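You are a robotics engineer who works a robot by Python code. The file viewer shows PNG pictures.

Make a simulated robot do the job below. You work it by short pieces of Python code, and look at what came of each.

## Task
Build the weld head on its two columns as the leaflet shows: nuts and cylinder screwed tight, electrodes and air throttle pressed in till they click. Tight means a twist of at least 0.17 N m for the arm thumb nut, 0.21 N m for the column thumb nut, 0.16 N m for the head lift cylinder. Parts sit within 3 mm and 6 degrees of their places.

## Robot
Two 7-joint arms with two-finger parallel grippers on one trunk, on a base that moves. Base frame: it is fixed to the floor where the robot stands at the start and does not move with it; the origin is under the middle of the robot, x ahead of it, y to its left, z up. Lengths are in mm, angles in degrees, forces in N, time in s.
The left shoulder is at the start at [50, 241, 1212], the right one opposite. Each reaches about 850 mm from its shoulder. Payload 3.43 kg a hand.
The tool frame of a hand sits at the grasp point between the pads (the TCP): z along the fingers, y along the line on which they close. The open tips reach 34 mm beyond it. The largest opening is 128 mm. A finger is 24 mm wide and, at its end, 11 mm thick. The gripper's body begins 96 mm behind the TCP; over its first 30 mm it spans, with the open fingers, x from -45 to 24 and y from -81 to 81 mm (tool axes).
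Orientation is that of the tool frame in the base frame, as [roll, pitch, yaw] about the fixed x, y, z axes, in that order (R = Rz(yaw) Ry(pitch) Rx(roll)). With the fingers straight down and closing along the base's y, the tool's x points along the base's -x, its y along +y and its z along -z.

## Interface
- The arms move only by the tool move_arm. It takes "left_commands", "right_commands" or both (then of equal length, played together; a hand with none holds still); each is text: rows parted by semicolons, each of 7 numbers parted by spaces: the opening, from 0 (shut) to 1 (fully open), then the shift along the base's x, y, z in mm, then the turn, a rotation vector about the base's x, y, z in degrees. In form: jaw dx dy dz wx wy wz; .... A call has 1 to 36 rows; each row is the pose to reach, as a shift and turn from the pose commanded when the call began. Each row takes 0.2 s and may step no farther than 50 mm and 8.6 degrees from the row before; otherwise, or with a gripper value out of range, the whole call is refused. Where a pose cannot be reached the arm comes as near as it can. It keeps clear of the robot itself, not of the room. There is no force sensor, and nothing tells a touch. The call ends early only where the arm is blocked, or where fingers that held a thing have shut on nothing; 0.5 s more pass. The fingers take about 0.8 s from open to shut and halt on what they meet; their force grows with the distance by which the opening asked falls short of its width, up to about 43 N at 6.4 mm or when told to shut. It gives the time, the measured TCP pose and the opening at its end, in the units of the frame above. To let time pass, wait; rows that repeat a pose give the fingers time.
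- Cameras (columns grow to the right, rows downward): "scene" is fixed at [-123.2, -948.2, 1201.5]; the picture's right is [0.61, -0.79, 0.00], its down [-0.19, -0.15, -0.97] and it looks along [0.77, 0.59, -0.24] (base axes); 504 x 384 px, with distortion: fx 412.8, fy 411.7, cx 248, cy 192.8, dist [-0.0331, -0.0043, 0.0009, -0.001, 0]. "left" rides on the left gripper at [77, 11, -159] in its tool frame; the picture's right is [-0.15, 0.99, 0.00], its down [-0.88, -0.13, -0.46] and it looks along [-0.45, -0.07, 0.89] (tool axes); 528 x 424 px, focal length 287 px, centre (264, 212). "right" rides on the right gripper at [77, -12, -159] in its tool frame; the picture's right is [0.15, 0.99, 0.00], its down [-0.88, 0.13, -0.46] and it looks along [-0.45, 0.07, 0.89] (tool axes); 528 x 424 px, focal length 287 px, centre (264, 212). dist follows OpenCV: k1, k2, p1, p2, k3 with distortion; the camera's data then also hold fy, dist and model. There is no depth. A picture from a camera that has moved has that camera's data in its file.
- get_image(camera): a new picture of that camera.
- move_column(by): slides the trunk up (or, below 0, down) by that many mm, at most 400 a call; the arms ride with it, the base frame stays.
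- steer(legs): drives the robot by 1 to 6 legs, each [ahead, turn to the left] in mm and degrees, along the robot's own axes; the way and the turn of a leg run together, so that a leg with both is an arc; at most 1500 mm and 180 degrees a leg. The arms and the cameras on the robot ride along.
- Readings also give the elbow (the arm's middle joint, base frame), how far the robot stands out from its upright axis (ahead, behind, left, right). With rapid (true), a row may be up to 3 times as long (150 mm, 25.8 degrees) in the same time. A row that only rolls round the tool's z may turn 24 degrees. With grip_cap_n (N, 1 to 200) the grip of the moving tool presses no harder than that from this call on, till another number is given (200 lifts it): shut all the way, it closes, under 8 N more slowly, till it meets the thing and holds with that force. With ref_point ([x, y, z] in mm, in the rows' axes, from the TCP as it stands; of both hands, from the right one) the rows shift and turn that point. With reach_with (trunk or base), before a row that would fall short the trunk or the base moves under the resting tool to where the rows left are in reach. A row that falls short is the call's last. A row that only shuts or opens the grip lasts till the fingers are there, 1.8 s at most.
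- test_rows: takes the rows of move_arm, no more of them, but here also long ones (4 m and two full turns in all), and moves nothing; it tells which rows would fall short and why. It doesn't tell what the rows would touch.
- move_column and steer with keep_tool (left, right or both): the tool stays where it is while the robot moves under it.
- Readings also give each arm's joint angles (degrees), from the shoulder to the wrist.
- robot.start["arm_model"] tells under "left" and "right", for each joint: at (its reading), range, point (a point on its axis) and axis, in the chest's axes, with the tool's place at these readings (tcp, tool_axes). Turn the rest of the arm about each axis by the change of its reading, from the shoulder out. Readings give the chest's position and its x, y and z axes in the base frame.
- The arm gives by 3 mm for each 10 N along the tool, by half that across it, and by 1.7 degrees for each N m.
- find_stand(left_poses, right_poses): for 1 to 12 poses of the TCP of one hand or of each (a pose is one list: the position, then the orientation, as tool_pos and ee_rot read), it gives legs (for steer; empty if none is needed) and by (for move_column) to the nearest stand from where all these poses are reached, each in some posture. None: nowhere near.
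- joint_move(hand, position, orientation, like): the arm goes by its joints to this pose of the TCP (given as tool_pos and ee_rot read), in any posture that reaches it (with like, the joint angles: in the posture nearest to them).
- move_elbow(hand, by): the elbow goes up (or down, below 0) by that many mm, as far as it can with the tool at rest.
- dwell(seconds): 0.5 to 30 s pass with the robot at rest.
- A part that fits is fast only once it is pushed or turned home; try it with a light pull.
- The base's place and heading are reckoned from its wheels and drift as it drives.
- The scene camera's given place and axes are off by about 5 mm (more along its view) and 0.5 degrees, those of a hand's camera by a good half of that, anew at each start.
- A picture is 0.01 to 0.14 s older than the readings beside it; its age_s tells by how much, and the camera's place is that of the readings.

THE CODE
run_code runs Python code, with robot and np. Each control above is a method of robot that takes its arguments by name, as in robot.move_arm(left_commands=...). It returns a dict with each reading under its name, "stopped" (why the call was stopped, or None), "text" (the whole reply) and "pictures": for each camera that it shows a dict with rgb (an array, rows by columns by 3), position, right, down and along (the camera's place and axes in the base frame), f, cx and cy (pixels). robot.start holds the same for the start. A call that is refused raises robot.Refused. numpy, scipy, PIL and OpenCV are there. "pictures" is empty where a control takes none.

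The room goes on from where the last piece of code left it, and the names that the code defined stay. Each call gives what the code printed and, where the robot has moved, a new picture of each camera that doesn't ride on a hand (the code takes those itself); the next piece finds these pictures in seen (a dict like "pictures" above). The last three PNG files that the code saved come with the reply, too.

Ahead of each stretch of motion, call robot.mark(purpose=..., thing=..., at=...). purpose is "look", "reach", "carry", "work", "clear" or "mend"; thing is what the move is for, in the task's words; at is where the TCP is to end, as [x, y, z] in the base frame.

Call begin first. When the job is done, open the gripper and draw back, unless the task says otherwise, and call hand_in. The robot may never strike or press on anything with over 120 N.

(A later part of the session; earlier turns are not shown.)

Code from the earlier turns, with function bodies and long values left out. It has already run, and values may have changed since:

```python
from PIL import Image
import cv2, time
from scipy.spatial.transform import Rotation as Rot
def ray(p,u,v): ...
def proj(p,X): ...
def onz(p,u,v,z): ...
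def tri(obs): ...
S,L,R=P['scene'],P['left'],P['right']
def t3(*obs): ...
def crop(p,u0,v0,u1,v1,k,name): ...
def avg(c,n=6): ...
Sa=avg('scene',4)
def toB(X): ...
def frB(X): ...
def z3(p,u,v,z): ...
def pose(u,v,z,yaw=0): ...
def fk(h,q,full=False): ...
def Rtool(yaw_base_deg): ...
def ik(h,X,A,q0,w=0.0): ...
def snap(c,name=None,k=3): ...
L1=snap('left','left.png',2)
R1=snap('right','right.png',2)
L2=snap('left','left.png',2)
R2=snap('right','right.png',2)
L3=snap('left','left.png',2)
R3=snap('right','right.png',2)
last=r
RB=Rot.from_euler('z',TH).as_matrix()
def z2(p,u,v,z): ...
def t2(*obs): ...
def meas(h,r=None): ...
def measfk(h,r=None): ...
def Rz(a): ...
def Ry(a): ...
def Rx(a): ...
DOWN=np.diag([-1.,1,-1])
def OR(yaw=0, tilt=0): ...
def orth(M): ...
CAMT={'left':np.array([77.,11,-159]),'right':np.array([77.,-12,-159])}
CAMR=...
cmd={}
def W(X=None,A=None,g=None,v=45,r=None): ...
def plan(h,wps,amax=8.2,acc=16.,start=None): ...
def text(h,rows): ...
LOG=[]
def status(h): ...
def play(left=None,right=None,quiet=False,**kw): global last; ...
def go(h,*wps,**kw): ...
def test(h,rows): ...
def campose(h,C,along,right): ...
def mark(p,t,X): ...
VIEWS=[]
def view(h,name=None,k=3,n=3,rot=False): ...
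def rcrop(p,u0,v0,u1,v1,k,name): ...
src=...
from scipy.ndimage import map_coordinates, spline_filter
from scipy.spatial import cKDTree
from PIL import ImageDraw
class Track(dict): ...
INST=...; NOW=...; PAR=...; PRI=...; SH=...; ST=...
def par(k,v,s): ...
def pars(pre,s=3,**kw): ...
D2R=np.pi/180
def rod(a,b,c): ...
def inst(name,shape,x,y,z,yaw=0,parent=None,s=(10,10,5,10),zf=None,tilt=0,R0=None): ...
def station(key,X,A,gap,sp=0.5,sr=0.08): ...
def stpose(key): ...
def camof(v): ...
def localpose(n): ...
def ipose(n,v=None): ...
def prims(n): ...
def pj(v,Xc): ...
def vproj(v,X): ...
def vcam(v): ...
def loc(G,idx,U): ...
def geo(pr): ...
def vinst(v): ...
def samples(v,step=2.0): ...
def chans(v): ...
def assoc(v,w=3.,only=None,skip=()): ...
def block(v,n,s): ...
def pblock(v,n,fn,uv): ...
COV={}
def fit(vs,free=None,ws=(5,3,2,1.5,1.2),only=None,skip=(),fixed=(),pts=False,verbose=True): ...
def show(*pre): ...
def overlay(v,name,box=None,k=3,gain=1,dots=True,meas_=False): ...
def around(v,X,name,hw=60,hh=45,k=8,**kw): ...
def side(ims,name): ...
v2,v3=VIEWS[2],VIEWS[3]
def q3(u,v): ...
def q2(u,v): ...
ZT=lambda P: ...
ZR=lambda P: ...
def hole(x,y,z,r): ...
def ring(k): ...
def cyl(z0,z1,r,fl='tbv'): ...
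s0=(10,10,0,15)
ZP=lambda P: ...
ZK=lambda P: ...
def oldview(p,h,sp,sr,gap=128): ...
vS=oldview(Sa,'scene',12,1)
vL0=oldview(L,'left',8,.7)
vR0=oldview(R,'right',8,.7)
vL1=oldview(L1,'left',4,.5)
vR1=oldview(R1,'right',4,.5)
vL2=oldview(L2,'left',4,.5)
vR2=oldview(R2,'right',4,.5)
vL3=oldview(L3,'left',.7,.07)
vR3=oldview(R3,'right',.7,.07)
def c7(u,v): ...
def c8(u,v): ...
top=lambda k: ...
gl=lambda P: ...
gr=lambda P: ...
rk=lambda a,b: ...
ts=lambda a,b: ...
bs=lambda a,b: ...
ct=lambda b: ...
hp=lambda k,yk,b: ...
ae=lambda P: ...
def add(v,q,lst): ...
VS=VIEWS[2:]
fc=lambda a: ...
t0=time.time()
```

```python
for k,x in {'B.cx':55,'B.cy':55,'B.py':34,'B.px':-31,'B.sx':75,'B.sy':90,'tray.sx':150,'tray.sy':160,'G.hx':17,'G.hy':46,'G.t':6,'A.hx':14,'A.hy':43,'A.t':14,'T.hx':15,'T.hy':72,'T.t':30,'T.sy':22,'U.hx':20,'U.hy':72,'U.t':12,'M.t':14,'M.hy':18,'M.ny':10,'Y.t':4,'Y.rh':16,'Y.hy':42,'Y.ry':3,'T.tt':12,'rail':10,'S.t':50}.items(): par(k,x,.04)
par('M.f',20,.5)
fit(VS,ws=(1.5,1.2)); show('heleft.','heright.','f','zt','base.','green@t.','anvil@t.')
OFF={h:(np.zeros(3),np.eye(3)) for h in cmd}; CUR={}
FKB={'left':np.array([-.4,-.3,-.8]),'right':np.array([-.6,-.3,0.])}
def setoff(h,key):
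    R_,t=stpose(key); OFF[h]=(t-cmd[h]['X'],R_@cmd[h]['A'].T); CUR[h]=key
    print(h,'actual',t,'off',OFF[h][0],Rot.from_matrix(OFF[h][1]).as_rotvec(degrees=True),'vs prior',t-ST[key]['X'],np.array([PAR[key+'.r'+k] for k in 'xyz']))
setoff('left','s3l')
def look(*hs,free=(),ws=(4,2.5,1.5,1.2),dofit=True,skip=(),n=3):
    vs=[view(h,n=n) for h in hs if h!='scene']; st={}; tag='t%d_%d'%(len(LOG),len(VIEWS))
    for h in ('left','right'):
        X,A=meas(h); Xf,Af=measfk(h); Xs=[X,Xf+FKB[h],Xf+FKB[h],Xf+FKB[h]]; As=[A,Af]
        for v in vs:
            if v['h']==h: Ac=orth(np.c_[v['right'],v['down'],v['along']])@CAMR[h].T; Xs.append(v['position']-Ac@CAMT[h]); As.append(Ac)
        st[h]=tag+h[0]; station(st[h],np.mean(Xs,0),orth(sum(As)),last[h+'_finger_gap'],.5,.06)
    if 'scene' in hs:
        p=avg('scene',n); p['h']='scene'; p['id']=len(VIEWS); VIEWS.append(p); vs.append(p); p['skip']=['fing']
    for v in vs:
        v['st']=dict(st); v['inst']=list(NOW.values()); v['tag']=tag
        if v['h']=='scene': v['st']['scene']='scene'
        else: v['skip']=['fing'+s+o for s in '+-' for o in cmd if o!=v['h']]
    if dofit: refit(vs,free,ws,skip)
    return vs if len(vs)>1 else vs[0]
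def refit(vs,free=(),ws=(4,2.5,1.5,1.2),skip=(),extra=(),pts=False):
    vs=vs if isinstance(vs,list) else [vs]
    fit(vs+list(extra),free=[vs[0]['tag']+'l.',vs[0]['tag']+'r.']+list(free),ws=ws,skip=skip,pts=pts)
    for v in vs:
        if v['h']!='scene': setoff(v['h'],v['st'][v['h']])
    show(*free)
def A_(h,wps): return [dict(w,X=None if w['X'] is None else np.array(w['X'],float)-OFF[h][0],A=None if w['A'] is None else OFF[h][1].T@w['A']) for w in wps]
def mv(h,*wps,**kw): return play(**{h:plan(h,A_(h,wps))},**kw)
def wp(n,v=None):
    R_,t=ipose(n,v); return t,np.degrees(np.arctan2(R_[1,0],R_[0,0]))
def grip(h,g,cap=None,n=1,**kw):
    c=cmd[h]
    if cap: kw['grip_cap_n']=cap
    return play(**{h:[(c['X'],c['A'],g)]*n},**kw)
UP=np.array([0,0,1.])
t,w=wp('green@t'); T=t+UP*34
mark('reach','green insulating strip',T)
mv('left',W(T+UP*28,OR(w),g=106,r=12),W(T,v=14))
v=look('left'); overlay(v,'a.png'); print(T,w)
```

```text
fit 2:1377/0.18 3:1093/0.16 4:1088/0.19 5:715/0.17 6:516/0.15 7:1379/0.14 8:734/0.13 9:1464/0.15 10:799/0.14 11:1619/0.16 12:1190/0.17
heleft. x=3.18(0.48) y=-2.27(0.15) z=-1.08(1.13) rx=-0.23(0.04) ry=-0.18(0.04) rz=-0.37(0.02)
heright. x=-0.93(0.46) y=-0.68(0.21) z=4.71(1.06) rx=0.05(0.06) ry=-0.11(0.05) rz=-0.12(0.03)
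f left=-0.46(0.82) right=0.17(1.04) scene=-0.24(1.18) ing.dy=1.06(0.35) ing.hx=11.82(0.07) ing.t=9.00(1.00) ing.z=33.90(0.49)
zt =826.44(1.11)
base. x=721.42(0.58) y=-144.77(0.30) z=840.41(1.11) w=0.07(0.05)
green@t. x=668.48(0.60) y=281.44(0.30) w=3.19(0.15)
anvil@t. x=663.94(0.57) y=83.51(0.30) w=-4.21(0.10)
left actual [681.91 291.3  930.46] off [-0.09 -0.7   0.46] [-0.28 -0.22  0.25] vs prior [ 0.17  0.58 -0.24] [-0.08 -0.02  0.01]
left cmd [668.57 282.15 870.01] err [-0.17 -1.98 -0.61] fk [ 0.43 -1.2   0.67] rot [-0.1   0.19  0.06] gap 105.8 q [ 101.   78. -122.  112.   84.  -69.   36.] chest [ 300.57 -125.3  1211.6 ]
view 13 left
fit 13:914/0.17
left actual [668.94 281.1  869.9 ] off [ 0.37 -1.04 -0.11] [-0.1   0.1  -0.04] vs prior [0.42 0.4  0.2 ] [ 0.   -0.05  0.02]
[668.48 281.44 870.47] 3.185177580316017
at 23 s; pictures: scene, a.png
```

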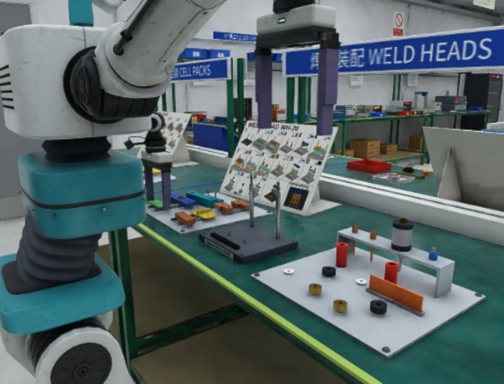

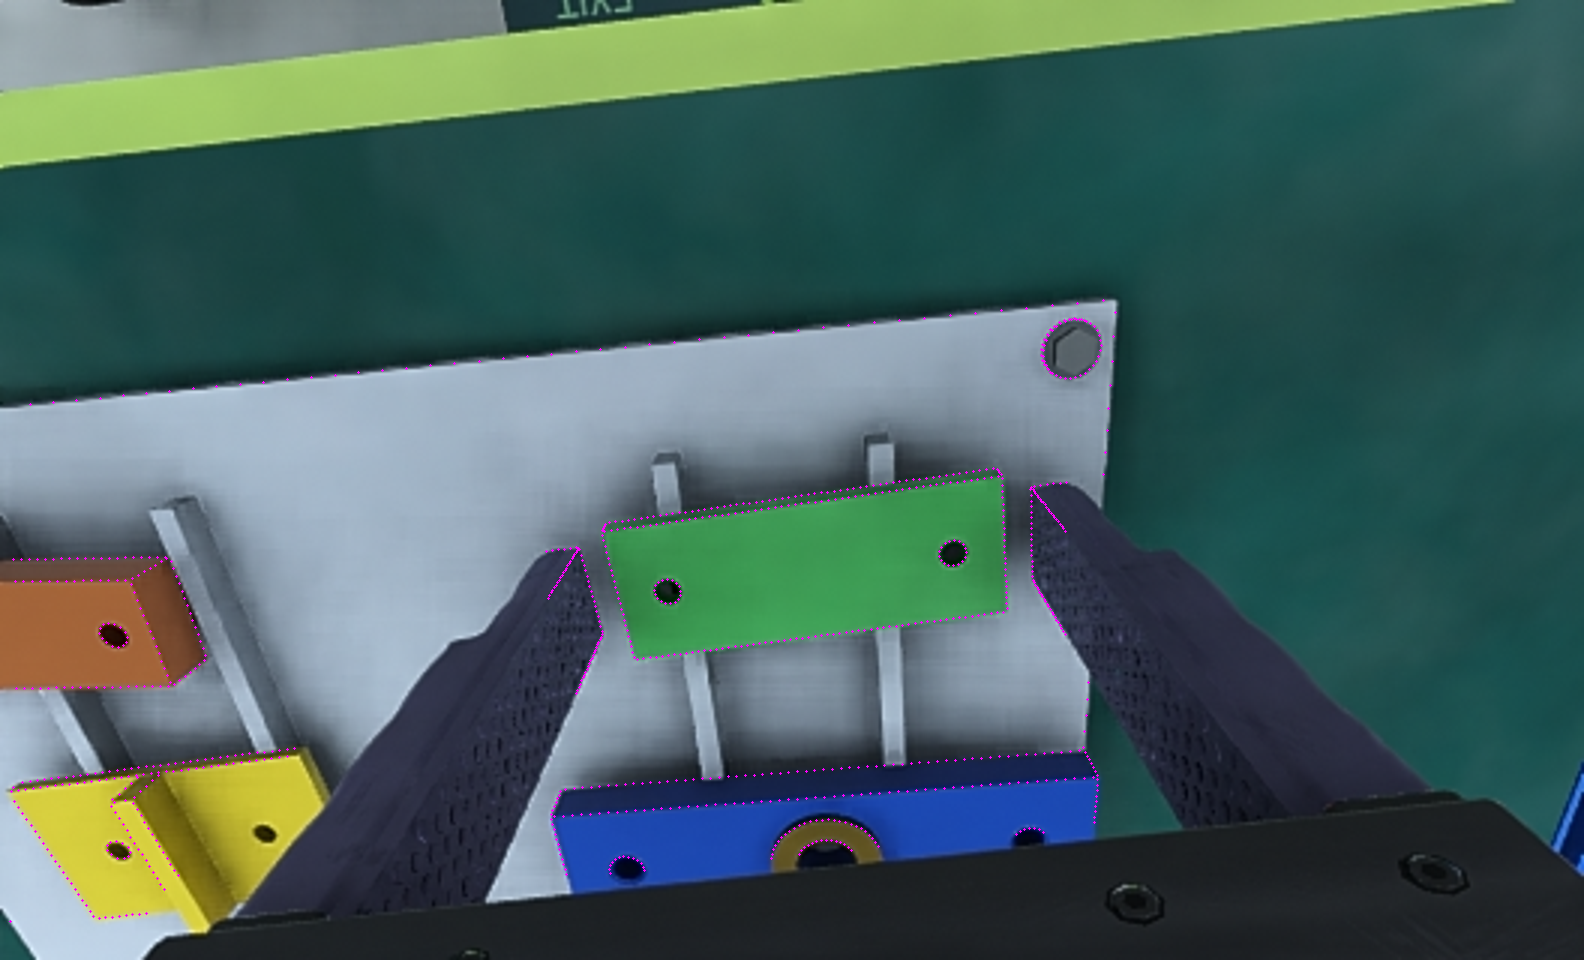

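```python
NI=[0]
def reparent(part,parent,st=None,s=(1,1,.4,1.5),tilt=.6,set_=None):
    v={'st':st or CUR}; old=NOW[part]; R_,t=ipose(old,v)
    if parent in('left','right'): Rp,tp=stpose(v['st'][parent]); Rp=Rp@DOWN
    elif parent is None: Rp,tp=np.eye(3),np.zeros(3)
    else: Rp,tp=ipose(parent,v)
    Rl=Rp.T@R_; tl=Rp.T@(t-tp); w=np.degrees(np.arctan2(Rl[1,0],Rl[0,0])); NI[0]+=1; n='%s@%d'%(part,NI[0])
    if PRI[old+'.w'][1]==0: s=(*s[:3],0)
    inst(n,INST[old]['shape'],*tl,w,parent=parent,s=s,tilt=tilt)
    for k,x in (set_ or {}).items(): par(n+'.'+k,x,PRI[n+'.'+k][1])
    print(n,tl,round(w,2)); return n
def toolfor(part,X,yaw=None,toolyaw=None,level=True):
    Rl,tl=localpose(NOW[part])
    if toolyaw is not None: yaw=toolyaw+PAR[NOW[part]+'.w']
    Rt=Rz(yaw)@Rl.T if level else Rz(yaw-PAR[NOW[part]+'.w'])
    return np.array(X,float)-Rt@tl,Rt@DOWN
def onbase(x,y,z):
    R_,t=ipose('base'); return t+R_@[x,y,z]
def inbase(part,v=None,ref='base'):
    v=v or {'st':CUR}; R_,t=ipose(NOW[part],v); Rb,tb=ipose(ref,v); Rl=Rb.T@R_
    print(part,'in',ref,Rb.T@(t-tb),'yaw %.2f'%np.degrees(np.arctan2(Rl[1,0],Rl[0,0])),'lean',np.degrees(Rl[:2,2])); return Rb.T@(t-tb)
grip('left',0,cap=25)
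n=reparent('green','left',set_={'y':0,'w':0})
T,A=toolfor('green',onbase(-31,0,24),PAR['base.w']); X0=stpose(CUR['left'])[1]
mark('carry','green insulating strip',T-UP*24)
mv('left',W(X0+UP*50,v=25,r=22),W(T+UP*25,A,r=12),W(T,v=14))
v=look('left',free=[n+'.']); inbase('green'); overlay(v,'a.png',gain=1.3)
```

```text
left cmd [668.57 282.15 870.01] err [ 0.16 -1.36 -0.51] fk [1.24 0.3  1.07] rot [ 0.01 -0.   -0.04] gap 91.1 q [ 101.   78. -122.  111.   84.  -69.   36.] chest [ 300.47 -125.33 1211.6 ]
green@1 [ -0.25   0.25 -33.43] 0.29
left cmd [ 690.3  -143.77  897.95] err [-0.25 -0.59 -0.25] fk [-0.86  0.44  1.08] rot [-0.1   0.    0.09] gap 91.1 q [  94.    8. -108.   96.   92.  -72.   88.] chest [ 298.9  -124.97 1212.9 ]
view 14 left
fit 14:1118/0.23
left actual [ 690.84 -144.22  898.52] off [ 0.53 -0.45  0.57] [-0.12  0.    0.12] vs prior [ 1.25 -0.47  0.59] [-0.04  0.01  0.03]
green@1. x=-0.20(0.11) y=-0.04(0.07) z=-33.60(0.22) w=0.09(0.20) rx=0.01(0.46) ry=-0.30(0.41)
green in base [-30.72   0.54  24.5 ] yaw 0.25 lean [-0.4   0.01]
at 28 s; pictures: scene, a.png
```

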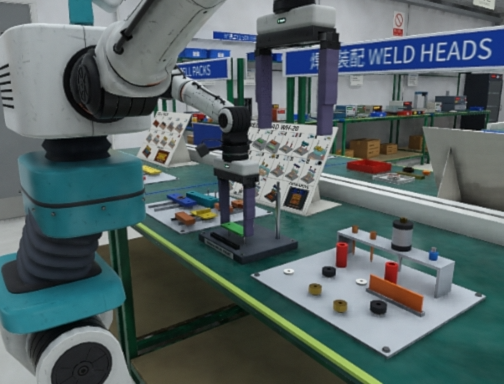

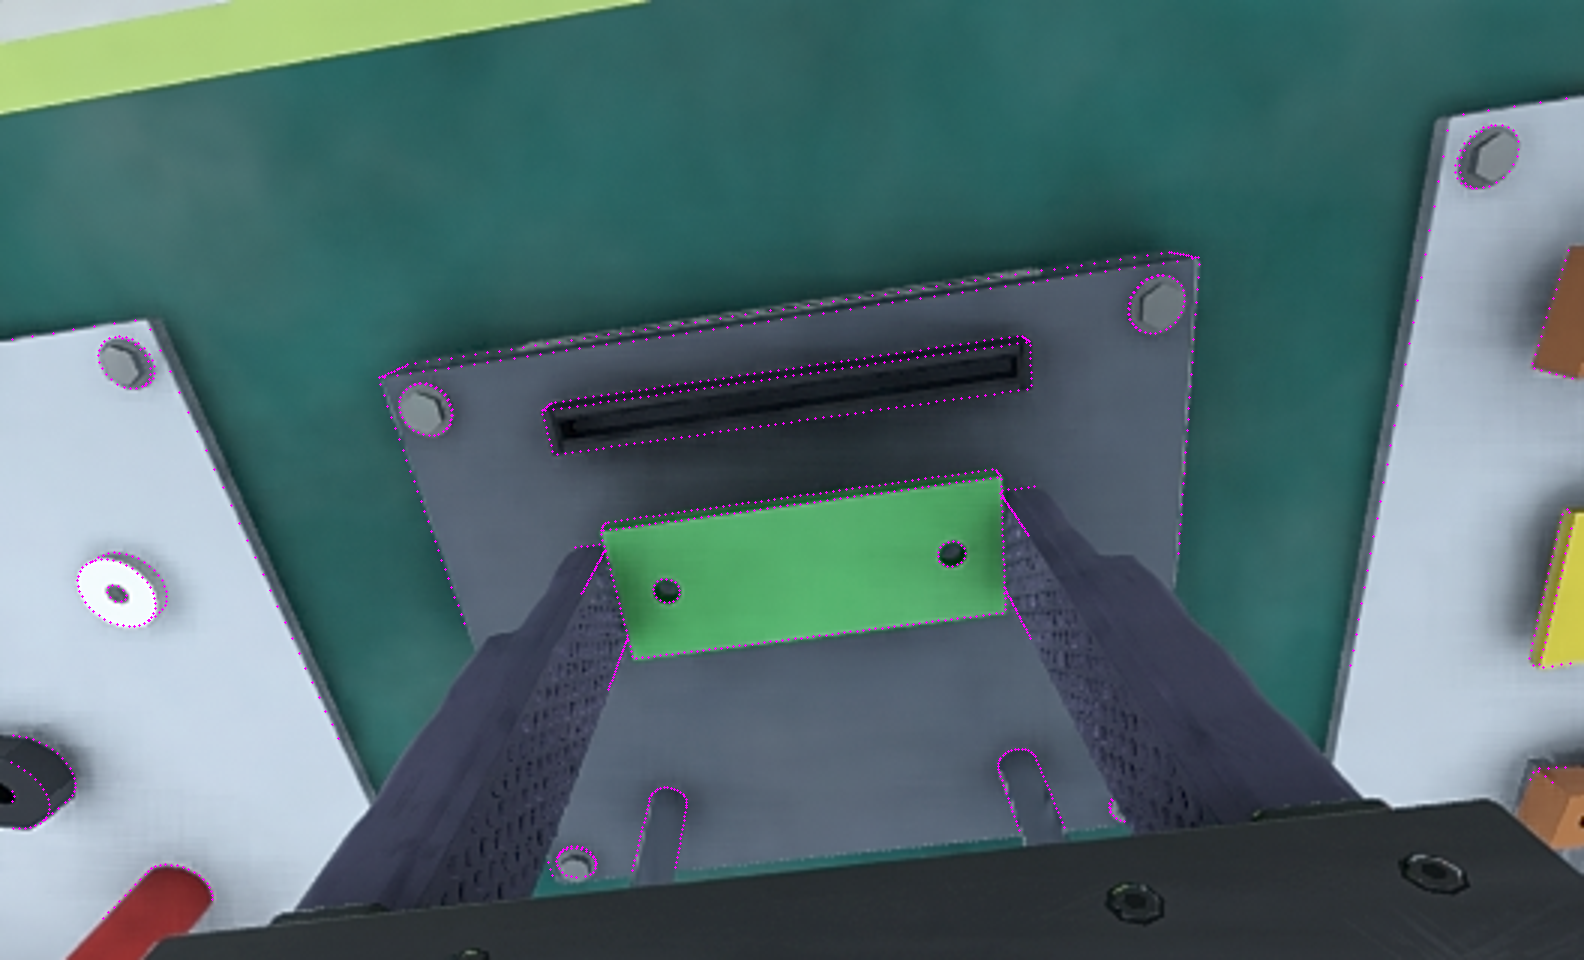

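```python
par('B.c',.5,.5); par('tray.sh',.6,.3); par('tray.t',4,1); par('B.ph',18,3)
def screw(P,x,y): return [('h',x,y,P['tray.sh'],P['tray.sh'],P['tray.sr'],P['tray.sr'],'t'),('c',x,y,P['tray.sh'],3.8,5.3,5.3,'tn')]
SH['tray']=lambda P:[('b',0,0,-P['tray.t'],0,P['tray.hx'],P['tray.hy'],'tb')]+[q for a in(-1,1) for b in(-1,1) for q in screw(P,a*P['tray.sx'],b*P['tray.sy'])]
SH['base']=lambda P:[('b',0,0,-P['B.t'],-P['B.c'],P['B.hx'],P['B.hy'],'tx'),('b',P['B.gx'],0,0,P['B.gh'],P['B.ghx'],P['B.ghy'],'tbv')]+[q for a in(-1,1) for b in(-1,1) for q in screw(P,a*P['B.sx'],b*P['B.sy'])]+[q for b in(-1,1) for q in(
   ('c',P['B.px'],b*P['B.py'],0,P['B.ph'],P['B.pr'],P['B.pr'],'vb'),('c',P['B.cx'],b*P['B.cy'],0,P['B.ch'],P['B.cr'],P['B.cr'],'vb'),('c',P['B.cx'],b*P['B.cy'],P['B.ch'],P['B.th'],P['B.tr'],P['B.tr'],'v'))]
def glob(ws=(1.5,1.2),vs=None):
    t0=time.time(); fit(vs or [v for v in VIEWS[2:] if not v.get('bad')],ws=ws); print('%.0f s'%(time.time()-t0)); show('heleft.','heright.','f','zt','base.')
    for h in CUR: setoff(h,CUR[h])
glob((2,1.5,1.2)); show('B.','tray.',n+'.'); inbase('green')
side([around(vR3,onbase(-31,0,10),None,32,18,12,gain=1.6),around(vS,onbase(-31,0,10),None,22,18,12,gain=1.6)],'a.png')
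side([around(vS,onbase(55,0,135),None,24,18,16,gain=1.3),around(vR2,onbase(55,-55,135),None,22,18,16,gain=1.3)],'b.png')
```

```text
fit 2:1365/0.17 3:1012/0.15 4:789/0.17 5:602/0.18 6:396/0.19 7:1349/0.16 8:597/0.14 9:1388/0.16 10:656/0.14 11:1536/0.16 12:1012/0.16 13:867/0.14 14:1022/0.18
4 s
heleft. x=3.10(0.26) y=-2.26(0.12) z=-1.14(0.44) rx=-0.23(0.04) ry=-0.18(0.03) rz=-0.36(0.02)
heright. x=-1.19(0.28) y=-0.64(0.20) z=4.63(0.45) rx=0.10(0.06) ry=-0.10(0.05) rz=-0.11(0.03)
f left=-0.32(0.80) right=0.29(1.03) scene=0.04(1.26) ing.dy=0.98(0.16) ing.hx=11.80(0.04) ing.t=9.00(1.00) ing.z=33.65(0.43)
zt =826.39(0.47)
base. x=721.05(0.34) y=-144.68(0.24) z=840.80(0.47) w=0.05(0.04)
left actual [ 690.38 -144.14  898.45] off [ 0.07 -0.38  0.49] [-0.1   0.01  0.1 ] vs prior [ 0.78 -0.39  0.51] [-0.02  0.02  0.01]
B. hx=84.44(0.15) hy=99.46(0.07) t=18.00(3.00) sx=75.00(0.04) sy=90.01(0.04) px=-31.00(0.04) py=33.99(0.03) pr=2.78(0.07) ph=18.00(3.00) cx=55.00(0.04) cy=55.00(0.03) cr=6.07(0.05) ch=125.00(3.00) tr=3.70(0.08) th=149.00(3.00) gx=-67.04(0.10) ghx=5.39(0.07) ghy=58.42(0.07) gh=9.32(0.19) sh=0.69(0.21) c=0.89(0.15)
tray. hx=159.50(0.08) hy=169.57(0.06) sx=149.99(0.04) sy=160.01(0.04) sr=6.48(0.05) sh=0.64(0.13) t=5.17(0.14)
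green@1. x=-0.10(0.21) y=-0.02(0.07) z=-33.56(0.36) w=0.06(0.21) rx=-0.02(0.46) ry=-0.28(0.43)
green in base [-30.72   0.54  24.09] yaw 0.23 lean [-0.37  0.02]
at 28 s; pictures: a.png, b.png
```

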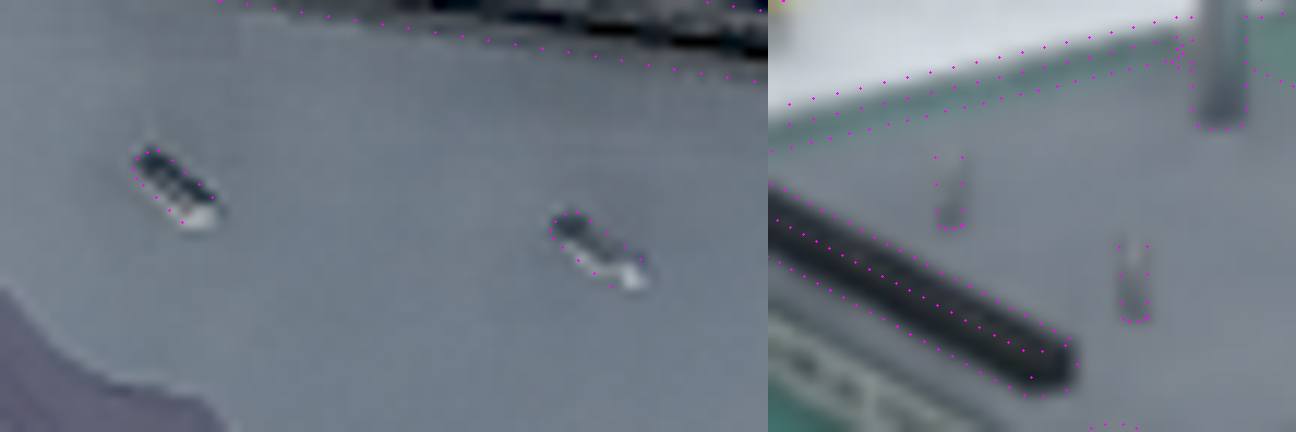

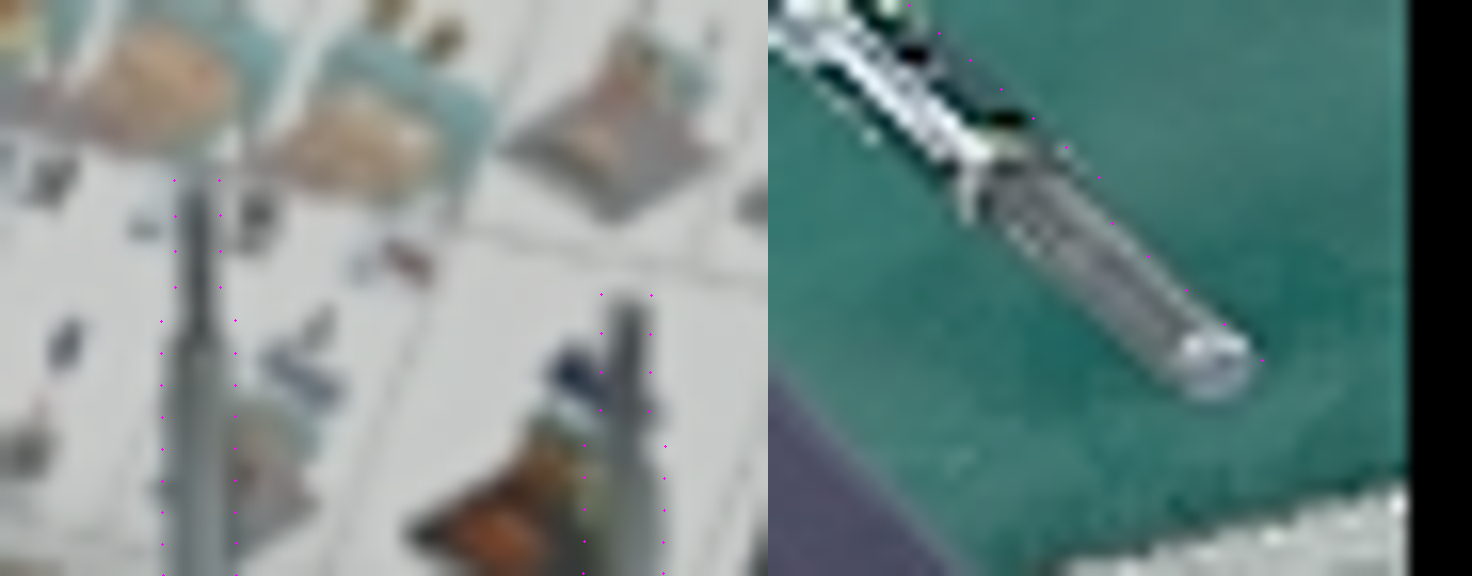

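```python
par('B.ch',120,.5); par('B.th',146,.5)
def lower(h,part,x,y,z1,z2,yaw=0,toolyaw=None,v=6,ref='base',level=False,**kw):
    Rb,tb=ipose(ref); w=np.degrees(np.arctan2(Rb[1,0],Rb[0,0]))
    T,A=toolfor(part,tb+Rb@[x,y,z1],w+yaw,toolyaw,level)
    return mv(h,W(T,A,v=v,r=1),W(T+UP*(z2-z1),v=v),**kw)
lower('left','green',-31,0,21,13,v=4)
v=look('left',free=[reparent('green','left',s=(.5,.5,2,.5))+'.']); inbase('green'); around(v,onbase(-31,0,20),'a.png',90,50,8,gain=1.3)
```

```text
left cmd [ 690.08 -144.31  886.87] err [ 1.37 -1.5   1.23] fk [-0.31  1.06  1.44] rot [-0.1  -0.19  0.31] gap 91.1 q [  92.    7. -109.   96.   90.  -72.   88.] chest [ 298.8 -125.  1212.9]
green@2 [ -0.1   -0.02 -33.56] 0.06
view 15 left
fit 15:927/0.19
left actual [ 690.44 -144.34  887.66] off [ 0.36 -0.03  0.8 ] [-0.12 -0.13  0.33] vs prior [ 0.35 -0.11 -0.06] [-0.04  0.03  0.03]
green@2. x=-0.08(0.12) y=-0.04(0.06) z=-33.62(0.25) w=0.07(0.19) rx=-0.01(0.44) ry=-0.33(0.41)
green in base [-30.61   0.33  13.25] yaw 0.24 lean [-0.47  0.02]
at 29 s; pictures: scene, a.png
```

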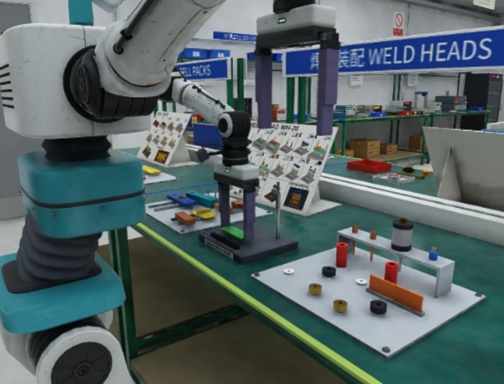

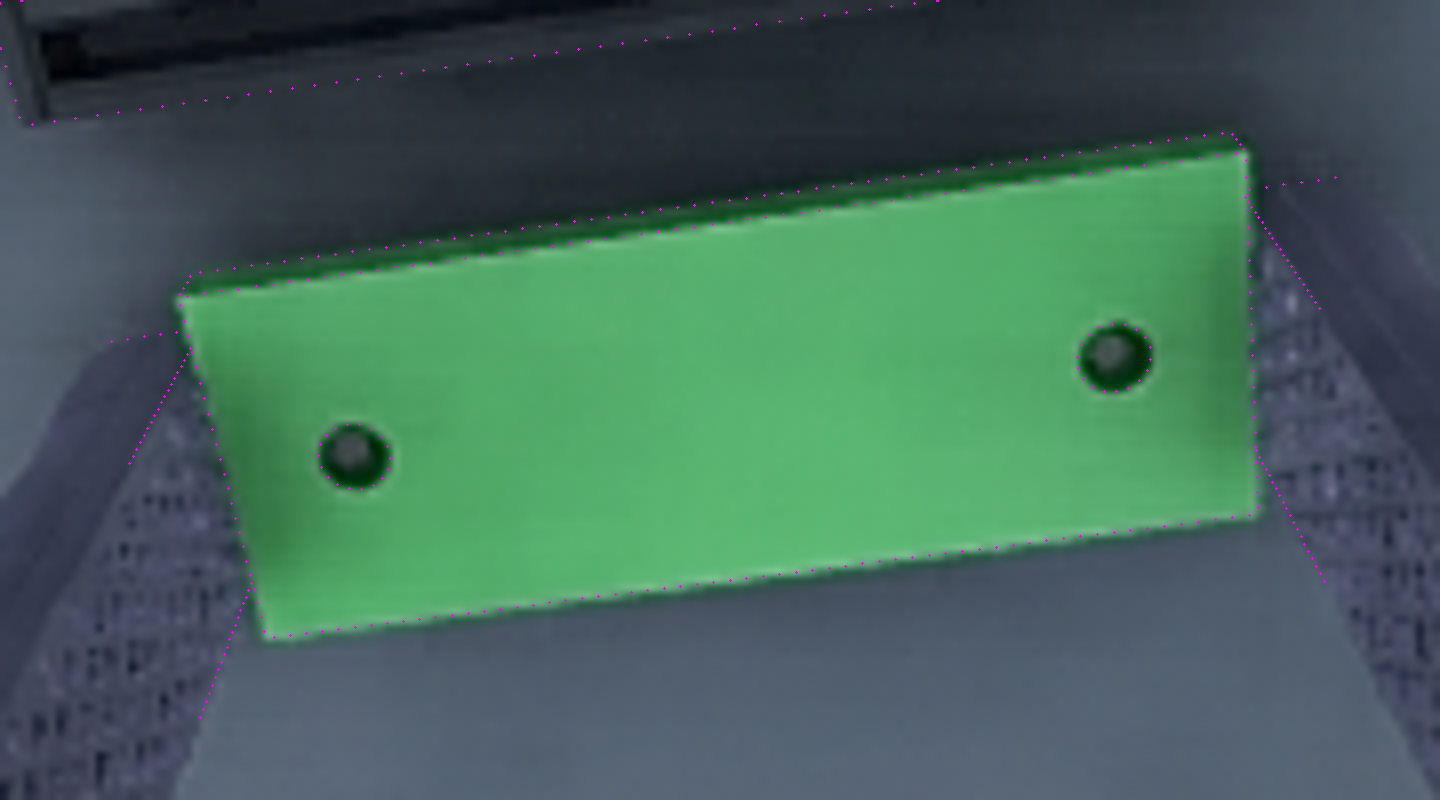

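```python
lower('left','green',-31,0,10,0.4,v=4)
v=look('left',free=[reparent('green','left',s=(.5,.5,2,.5))+'.']); inbase('green'); around(v,onbase(-31,0,10),'a.png',90,50,6,gain=1.3)
```

```text
left cmd [ 689.77 -144.65  874.02] err [-0.2  -0.17  1.38] fk [-0.43  1.06  1.69] rot [-0.02 -0.13  0.36] gap 91.1 q [  91.    7. -110.   95.   89.  -71.   88.] chest [ 298.99 -124.94 1212.9 ]
green@3 [ -0.08  -0.04 -33.62] 0.07
view 16 left
fit 16:833/0.22
left actual [ 689.9  -144.55  875.71] off [0.13 0.1  1.69] [ 0.02 -0.18  0.24] vs prior [ 0.33 -0.6   0.71] [-0.04 -0.02 -0.07]
green@3. x=0.00(0.15) y=0.01(0.07) z=-33.85(0.29) w=0.10(0.19) rx=-0.07(0.46) ry=-0.50(0.42)
green in base [-31.12   0.26   1.06] yaw -0.07 lean [-0.55 -0.07]
at 30 s; pictures: scene, a.png
```

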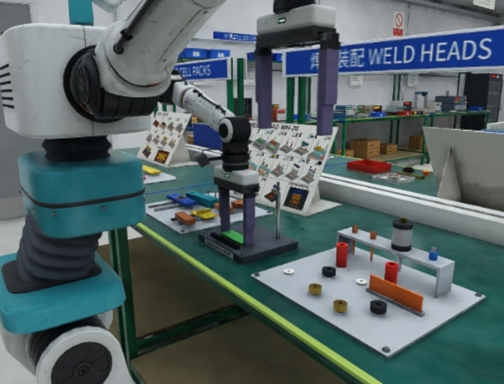

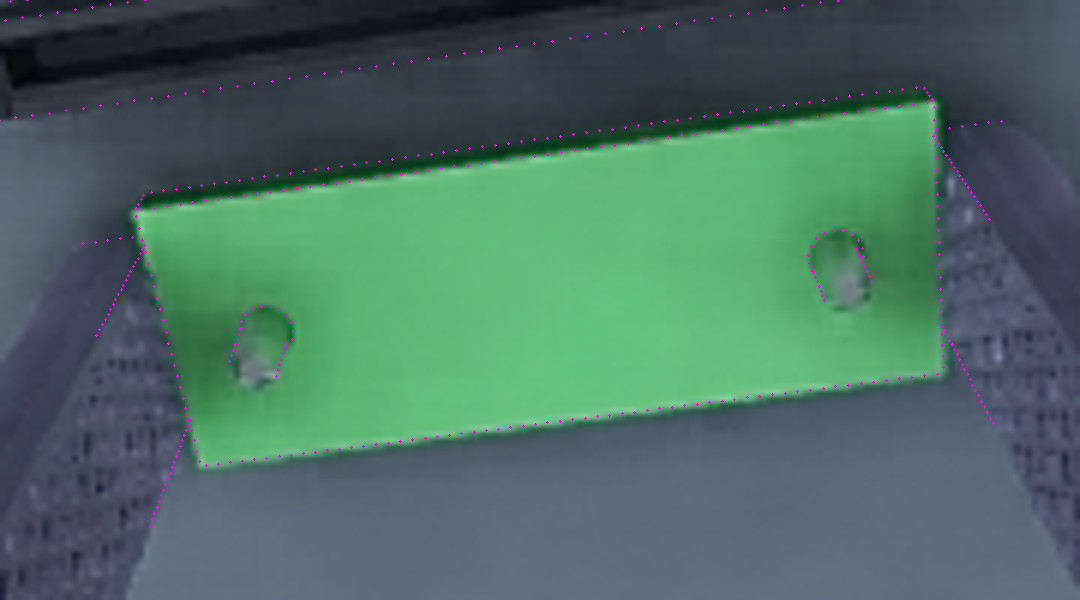

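```python
def seat(part,x,y,z,w=0,ref='base',s=(.3,.3,.05,.3),tilt=0):
    old=NOW[part]; NI[0]+=1; n='%s@%d'%(part,NI[0])
    if PRI[old+'.w'][1]==0: s=(*s[:3],0)
    inst(n,INST[old]['shape'],x,y,z,w,parent=ref,s=s,tilt=tilt); return n
def here(h): return cmd[h]['X']+OFF[h][0]
mark('clear','green insulating strip',here('left')+UP*45)
grip('left',102); ng=seat('green',-31,0,0)
OFF['left']=(np.array([.2,-.4,.4]),OFF['left'][1])
t,w=wp('anvil@t'); T=t+UP*37
mark('reach','copper anvil bar',T)
mv('left',W(here('left')+UP*45,v=25,r=22),W(T+UP*45,OR(w),r=22),W(T,v=16))
v=look('left'); overlay(v,'a.png',k=2); print(T,w)
```

```text
left cmd [ 689.77 -144.65  874.02] err [ 0.17 -0.69  0.08] fk [-1.21  0.95  1.76] rot [ 0.08 -0.13  0.36] gap 102.0 q [  91.    7. -110.   95.   89.  -71.   88.] chest [ 298.8 -125.  1212.9]
left cmd [663.47  83.98 873.03] err [-0.09 -0.16  0.97] fk [-0.79 -0.72  0.33] rot [-0.08 -0.17 -0.22] gap 102.0 q [  95.   50. -117.  122.   80.  -68.   68.] chest [ 299.7  -125.88 1213.  ]
view 17 left
fit 17:885/0.19
left actual [663.    83.66 873.37] off [-0.47 -0.32  0.34] [-0.09 -0.22 -0.18] vs prior [0.05 0.29 0.21] [-0.03 -0.05  0.03]
[663.67  83.58 873.43] -4.23693401196792
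at 34 s; pictures: scene, a.png
```

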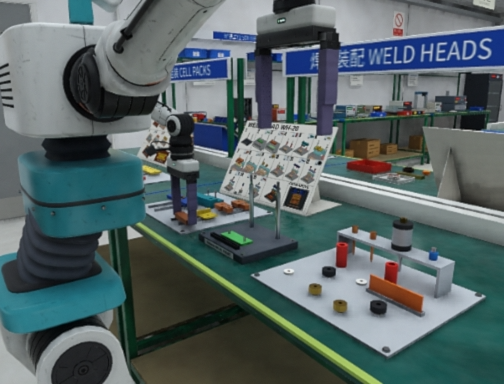

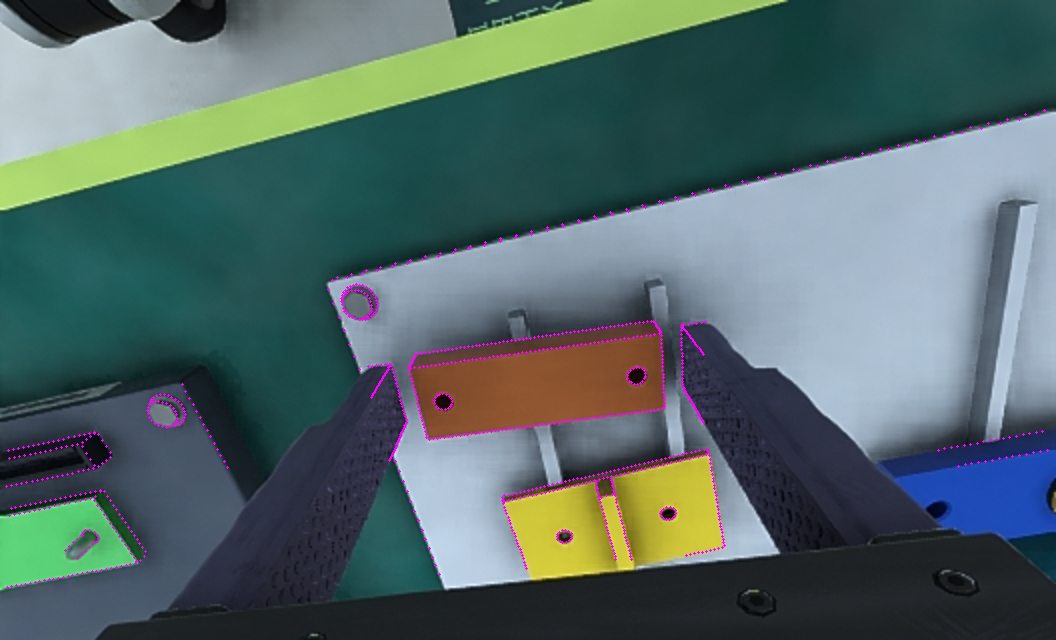

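```python
grip('left',0,cap=30)
n=reparent('anvil','left',set_={'y':0,'w':0}); X0=here('left')
T,A=toolfor('anvil',onbase(-31,0,23),PAR['base.w'])
mark('carry','copper anvil bar',T-UP*17)
OFF['left']=(np.array([.1,-.3,.5]),rod(-.1,-.1,.15))
mv('left',W(here('left')+UP*48,v=25,r=22),W(T+UP*20,A,r=10),W(T,v=12))
v=look('left',free=[n+'.']); inbase('anvil'); overlay(v,'a.png',(100,70,440,290),k=3,gain=1.3)
```

```text
left cmd [663.47  83.98 873.03] err [-1.25  0.21  1.87] fk [-1.22 -0.27  0.96] rot [-0.08 -0.17 -0.22] gap 85.7 q [  95.   50. -117.  122.   80.  -68.   68.] chest [ 299.7  -125.88 1213.  ]
anvil@5 [  0.64   0.05 -36.95] 0.43
left cmd [ 689.31 -144.41  900.24] err [ 0.35 -2.05  0.96] fk [-0.14 -0.39  0.9 ] rot [-0.3 -0.1 -0.3] gap 85.7 q [  94.    8. -108.   97.   92.  -72.   87.] chest [ 299.82 -125.94 1213.3 ]
view 18 left
fit 18:1159/0.19
left actual [ 689.37 -144.82  901.17] off [ 0.07 -0.4   0.93] [-0.14 -0.11 -0.17] vs prior [0.16 0.34 0.49] [0.01 0.   0.07]
anvil@5. x=0.61(0.13) y=0.05(0.09) z=-37.30(0.24) w=0.47(0.23) rx=0.10(0.50) ry=-0.05(0.37)
anvil in base [-31.06  -0.08  23.07] yaw 0.16 lean [-0.06 -0.07]
at 37 s; pictures: scene, a.png
```

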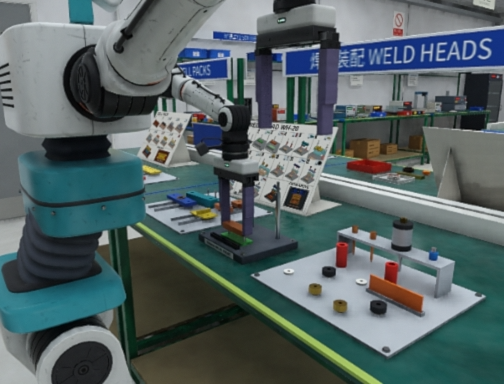

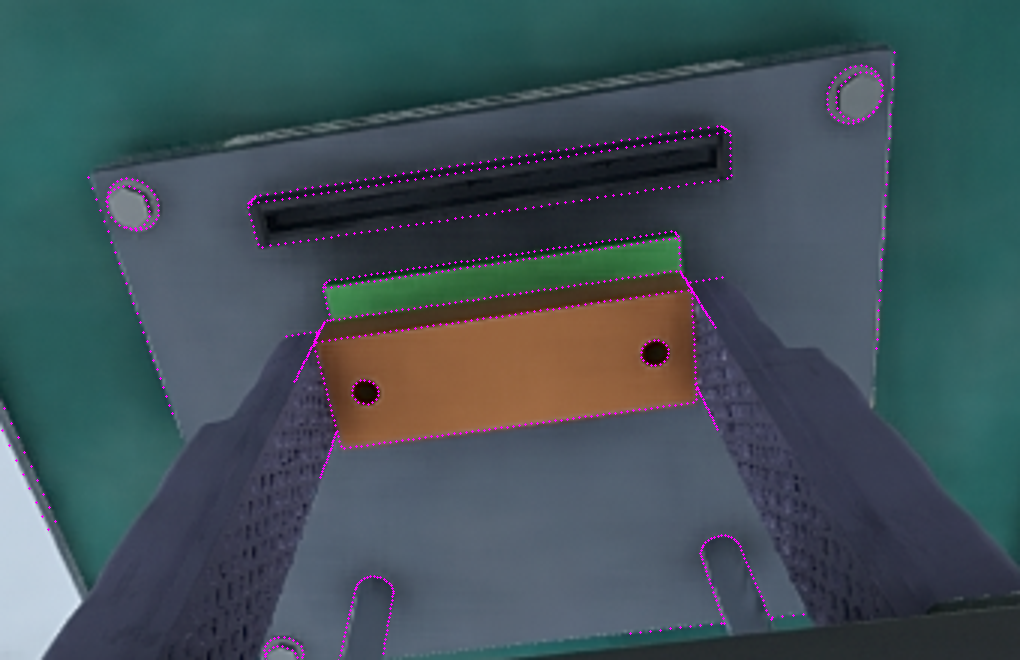

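```python
lower('left','anvil',-31,0,20,6.0,v=4)
v=look('left',free=[reparent('anvil','left',s=(.5,.5,3,.5))+'.']); inbase('anvil'); around(v,onbase(-31,0,10),'a.png',90,50,5,gain=1.3)
for k in ('spacer1@t','spacer2@t','teal@t','yellow@t','blue@t','arm1@t','arm2@t','guard@t','rack','washer1@t','washer2@t','brass1@t','brass2@t','black1@t','black2@t','elec1@t','elec2@t','cyl@t','thr@t'): print(k,wp(k))
status('right')
```

```text
left cmd [ 689.37 -144.35  883.18] err [ 0.31 -1.16  1.42] fk [ 0.16 -0.88  1.03] rot [-0.34 -0.11 -0.15] gap 85.7 q [  92.    7. -109.   96.   90.  -71.   87.] chest [ 299.79 -125.85 1213.3 ]
anvil@6 [  0.61   0.05 -37.3 ] 0.47
view 19 left
fit 19:1022/0.19
left actual [ 689.5  -144.65  884.5 ] off [ 0.12 -0.29  1.33] [-0.12 -0.09 -0.04] vs prior [-0.08  0.5   0.79] [ 0.15 -0.01  0.06]
anvil@6. x=0.77(0.12) y=-0.00(0.07) z=-37.70(0.25) w=0.46(0.19) rx=0.01(0.42) ry=-0.08(0.35)
anvil in base [-30.8    0.07   6.  ] yaw 0.11 lean [-0.07 -0.03]
spacer1@t (array([ 801.74, -386.95,  826.39]), np.float64(0.0))
spacer2@t (array([ 800.48, -514.14,  826.39]), np.float64(0.0))
teal@t (array([806.55, 241.75, 826.39]), np.float64(-174.82916075473128))
yellow@t (array([735.54, 100.83, 836.43]), np.float64(3.1469925949574535))
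blue@t (array([749.59, 279.43, 836.43]), np.float64(0.11494699911069378))
arm1@t (array([815.91, 122.77, 836.43]), np.float64(85.64986977391871))
arm2@t (array([875.76, 117.74, 836.43]), np.float64(88.1835352436055))
guard@t (array([ 756.42, -554.67,  826.39]), np.float64(0.16064083920055755))
rack (array([ 856.1 , -469.23,  826.39]), np.float64(-0.0051827410307112975))
washer1@t (array([ 686.53, -345.87,  826.39]), np.float64(0.0))
washer2@t (array([ 770.7 , -468.26,  826.39]), np.float64(0.0))
brass1@t (array([ 665.86, -444.88,  831.4 ]), np.float64(0.0))
brass2@t (array([ 656.29, -516.  ,  831.4 ]), np.float64(0.0))
black1@t (array([ 742.87, -406.49,  831.4 ]), np.float64(0.0))
black2@t (array([ 705.8, -558.5,  831.4]), np.float64(0.0))
elec1@t (array([ 856.29, -374.38,  888.8 ]), np.float64(0.0))
elec2@t (array([ 856.27, -424.43,  888.8 ]), np.float64(0.0))
cyl@t (array([ 856.05, -494.16,  888.8 ]), np.float64(0.0))
thr@t (array([ 856.34, -564.4 ,  888.8 ]), np.float64(0.0))
right cmd [ 590.26 -457.39 1171.35] err [-0.39 -0.25  0.25] fk [-0.35 -0.23 -0.19] rot [-0.   -0.07  0.02] gap 128.1 q [   1.  112.   31.  124.  -54.  101. -136.] chest [ 299.79 -125.85 1213.3 ]
at 39 s; pictures: scene, a.png
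```

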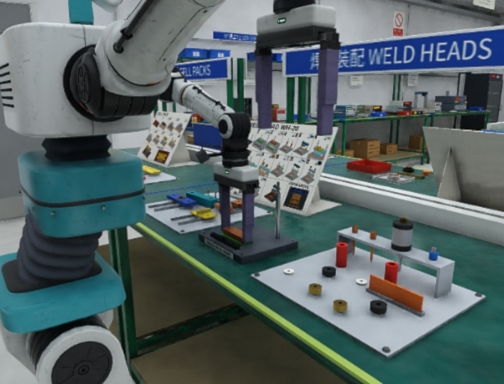

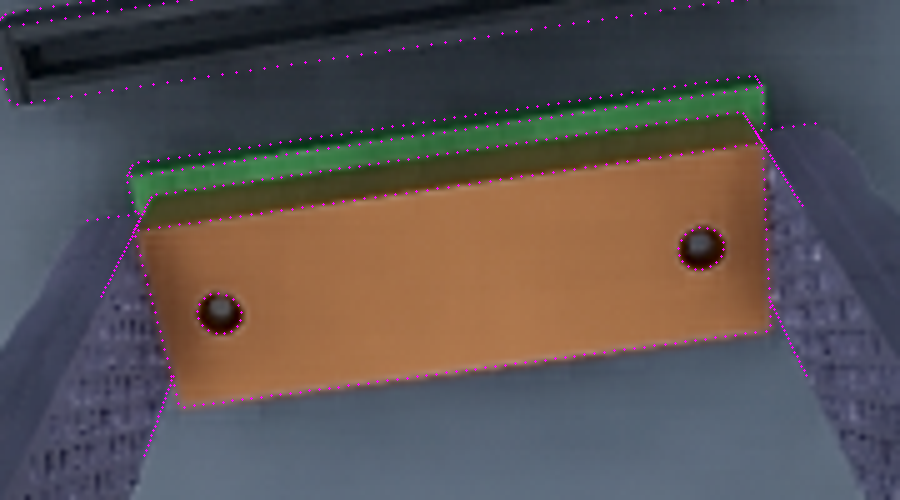

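```python
mark('clear','copper anvil bar',here('left')+UP*60)
grip('left',96); seat('anvil',-31,0,6)
OFF['left']=(np.array([.0,-.4,.4]),rod(-.1,-.1,0))
t,w=wp('teal@t'); T=t+UP*(34+15)
mark('reach','teal head slide',T)
X0=here('left')
mv('left',W(X0+UP*55,v=25,r=25),W(X0+[10,130,70],OR(22),g=80,r=60),W(T+UP*55,OR(w+360-90),g=40))
v=look('left'); overlay(v,'a.png',k=3)
rows=plan('right',[W([801,-387,960],OR(0)),W([801,-387,890]),W([801,-387,1070]),W([776,-90,1070]),W([776,-90,905])]); test('right',rows)
q1,e=ik('right',np.array([760-300,-400+125.5,1060-1213.]),Rtool(0),[105,55,-115,95,90,-78,35],.01); print(q1,e)
qa=np.array(last['right_joint angles'])
for s in np.linspace(0,1,9):
    X,A,pts,_=fk('right',qa+s*(q1-qa),True); print(round(s,2),X+[300,-125,1213],A[:,2],pts[3]+[300,-125,1213])
```

```text
left cmd [ 689.37 -144.35  883.18] err [ 1.37 -0.52  0.42] fk [ 0.02 -0.82 -0.16] rot [-0.34 -0.11 -0.15] gap 95.6 q [  92.    7. -109.   96.   90.  -71.   87.] chest [ 299.7  -125.88 1213.2 ]
left cmd [806.55 242.15 929.99] err [ 0.74 -0.04  0.31] fk [ 0.6  -0.17  0.08] rot [-0.24  0.29  0.03] gap 39.4 q [ 100.   54. -113.   84.   98.  -76.  122.] chest [ 300.46 -125.96 1210.4 ]
view 20 left
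fit 20:748/0.21
left actual [806.26 242.12 930.21] off [-0.29 -0.03  0.21] [-0.14  0.4  -0.01] vs prior [-0.48  0.43  0.57] [0.07 0.11 0.06]
right 26 right hand would fall short: row 17, 18, 19, 20, 21, 22, 23, 24, 25, 26 (row 17: joint 1, 2 at its end (1 is at the shoulder); short by 26.0 mm and 0.0 degrees; another posture of the arm reaches the last pose; with reach_with the robot looks for a place from which the rows are in reach)
[ 115.09   52.68 -108.04  100.87  105.08  -89.48   45.74] 0.0005627020624444452
0.0 [ 587.94 -459.1  1173.31] [-0.  0. -1.] [ 365.66 -649.24 1339.87]
0.12 [ 616.3  -365.79 1210.06] [ 0.1   0.64 -0.76] [ 347.23 -664.69 1298.72]
0.25 [ 670.72 -332.5  1310.23] [ 0.28  0.94 -0.21] [ 348.79 -673.76 1256.07]
0.38 [ 748.35 -373.31 1390.3 ] [0.51 0.82 0.27] [ 369.02 -676.1  1220.17]
0.5 [ 840.95 -428.94 1386.98] [0.77 0.53 0.37] [ 403.43 -671.77 1198.02]
0.62 [ 915.52 -437.97 1302.56] [0.93 0.35 0.08] [ 445.17 -661.24 1194.26]
0.75 [ 928.03 -403.56 1184.3 ] [ 0.86  0.31 -0.41] [ 486.26 -645.28 1210.44]
0.88 [ 865.84 -379.2  1088.29] [ 0.51  0.22 -0.83] [ 518.91 -624.87 1244.97]
1.0 [ 760.  -399.5 1060. ] [ 0.  0. -1.] [ 536.65 -601.02 1293.54]
at 43 s; pictures: scene, a.png
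```

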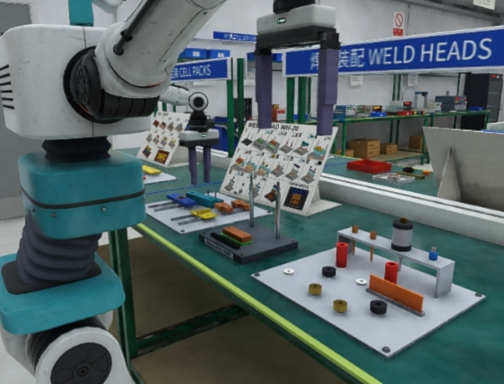

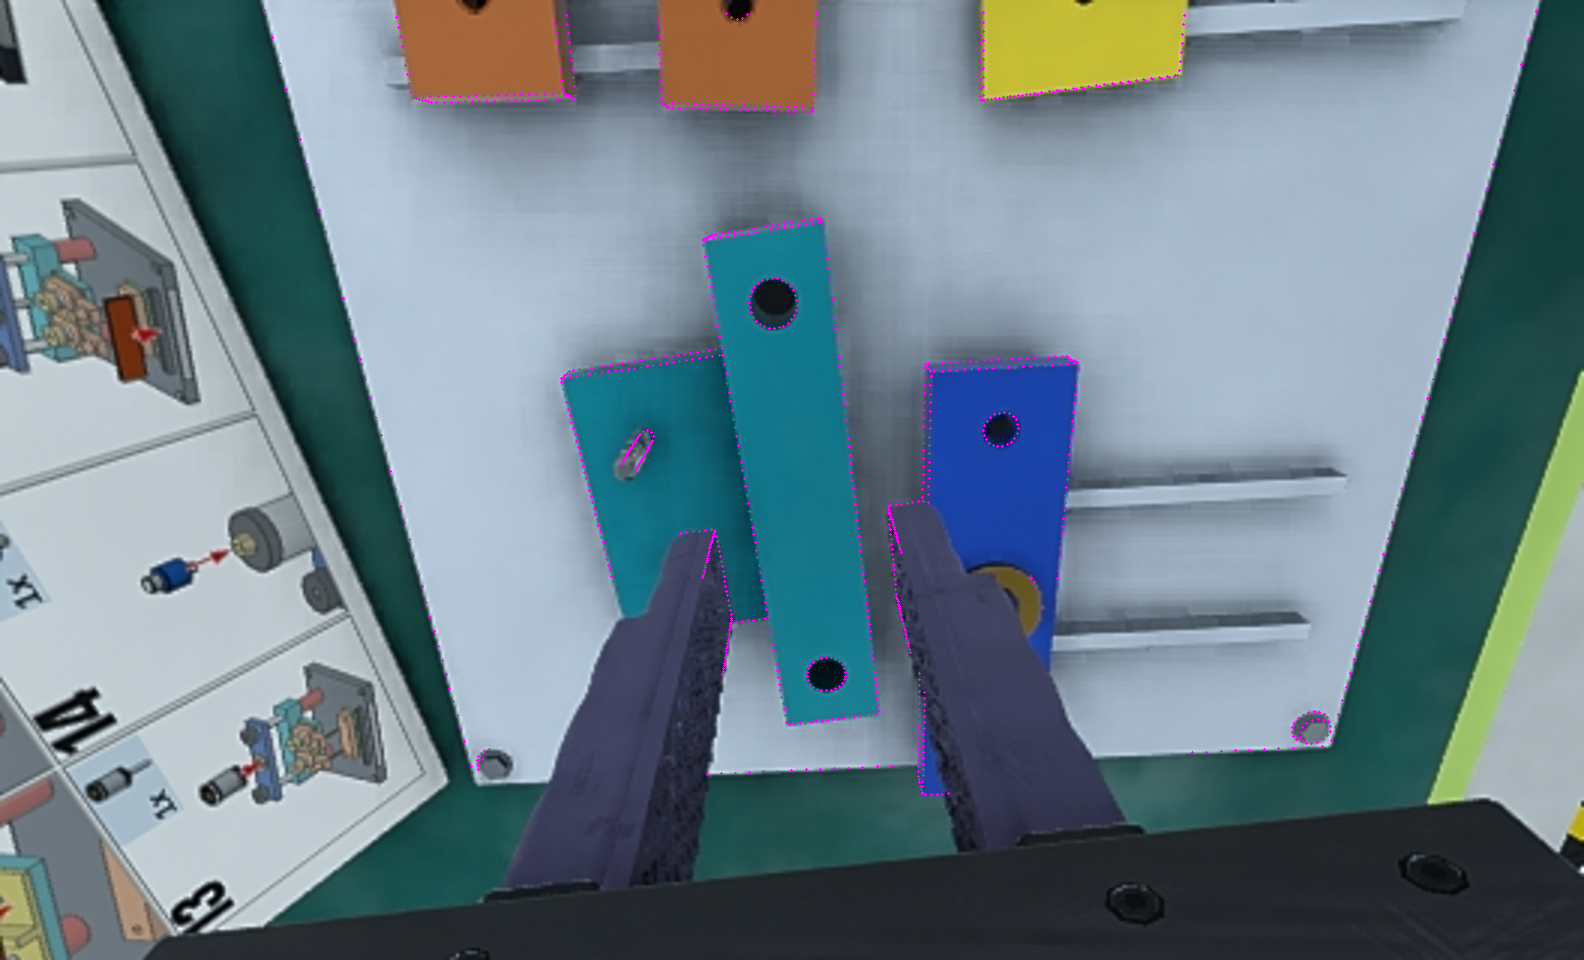

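```python
def jmove(h,X,A,like):
    global last
    r=robot.joint_move(hand=h,position=[float(x) for x in RB@np.array(X,float)],orientation=[float(x) for x in Rot.from_matrix(RB@A).as_euler('xyz',degrees=True)],like=[float(x) for x in like]); last=r
    cmd[h]=dict(X=np.array(X,float),A=A,g=cmd[h]['g']); OFF[h]=(np.zeros(3),np.eye(3)); LOG.append(({h:dict(cmd[h]) for h in cmd},r)); print(r['text']); status(h)
t,w=wp('spacer1@t'); mark('reach','red spacer',t+UP*62)
try:
    jmove('right',[760,-400,1060],OR(0),q1)
    v=look('right'); overlay(v,'a.png')
except robot.Refused as e: print('refused',e)
```

```text
time: 49.3
left_tool_pos: [842.8, -4.8, 930.4]
left_ee_rot: [179.8, 0.1, -102.0]
left_finger_gap: 39.4
left_joint angles: [100.1, 54.5, -113.2, 84.5, 97.6, -76.1, 122.5]
left_elbow: [622.8, 185.5, 1238.0]
right_tool_pos: [609.6, -605.5, 1059.8]
right_ee_rot: [-179.8, 0.0, 162.8]
right_finger_gap: 128.1
right_joint angles: [112.1, 53.8, -103.7, 101.2, 103.5, -91.8, 46.6]
right_elbow: [336.9, -734.8, 1283.6]
trunk travel left (down, up): [-384.0, 18.0]
robot x, y, heading: [249.8, -206.6, -16.5]
stands out: [577.0, 280.0, 550.0, 547.0]
chest position: [250.2, -208.2, 1211.7]
chest axes: [[0.9584, -0.2854, -0.0002], [0.2854, 0.9584, 0.0], [0.0001, -0.0001, 1.0]]
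right cmd [ 760. -400. 1060.] err [-0.01 -0.81 -0.2 ] fk [ 0.13  0.1  -0.06] rot [-0.2  0.  -0.2] gap 128.1 q [ 112.   54. -104.  101.  104.  -92.   47.] chest [ 300.14 -125.95 1211.7 ]
view 21 right
fit 21:1637/0.25
right actual [ 759.76 -399.91 1060.01] off [-0.24  0.09  0.01] [-0.06 -0.01 -0.16] vs prior [0.18 0.26 0.17] [ 0.04 -0.05  0.01]
at 49 s; pictures: scene, a.png
```

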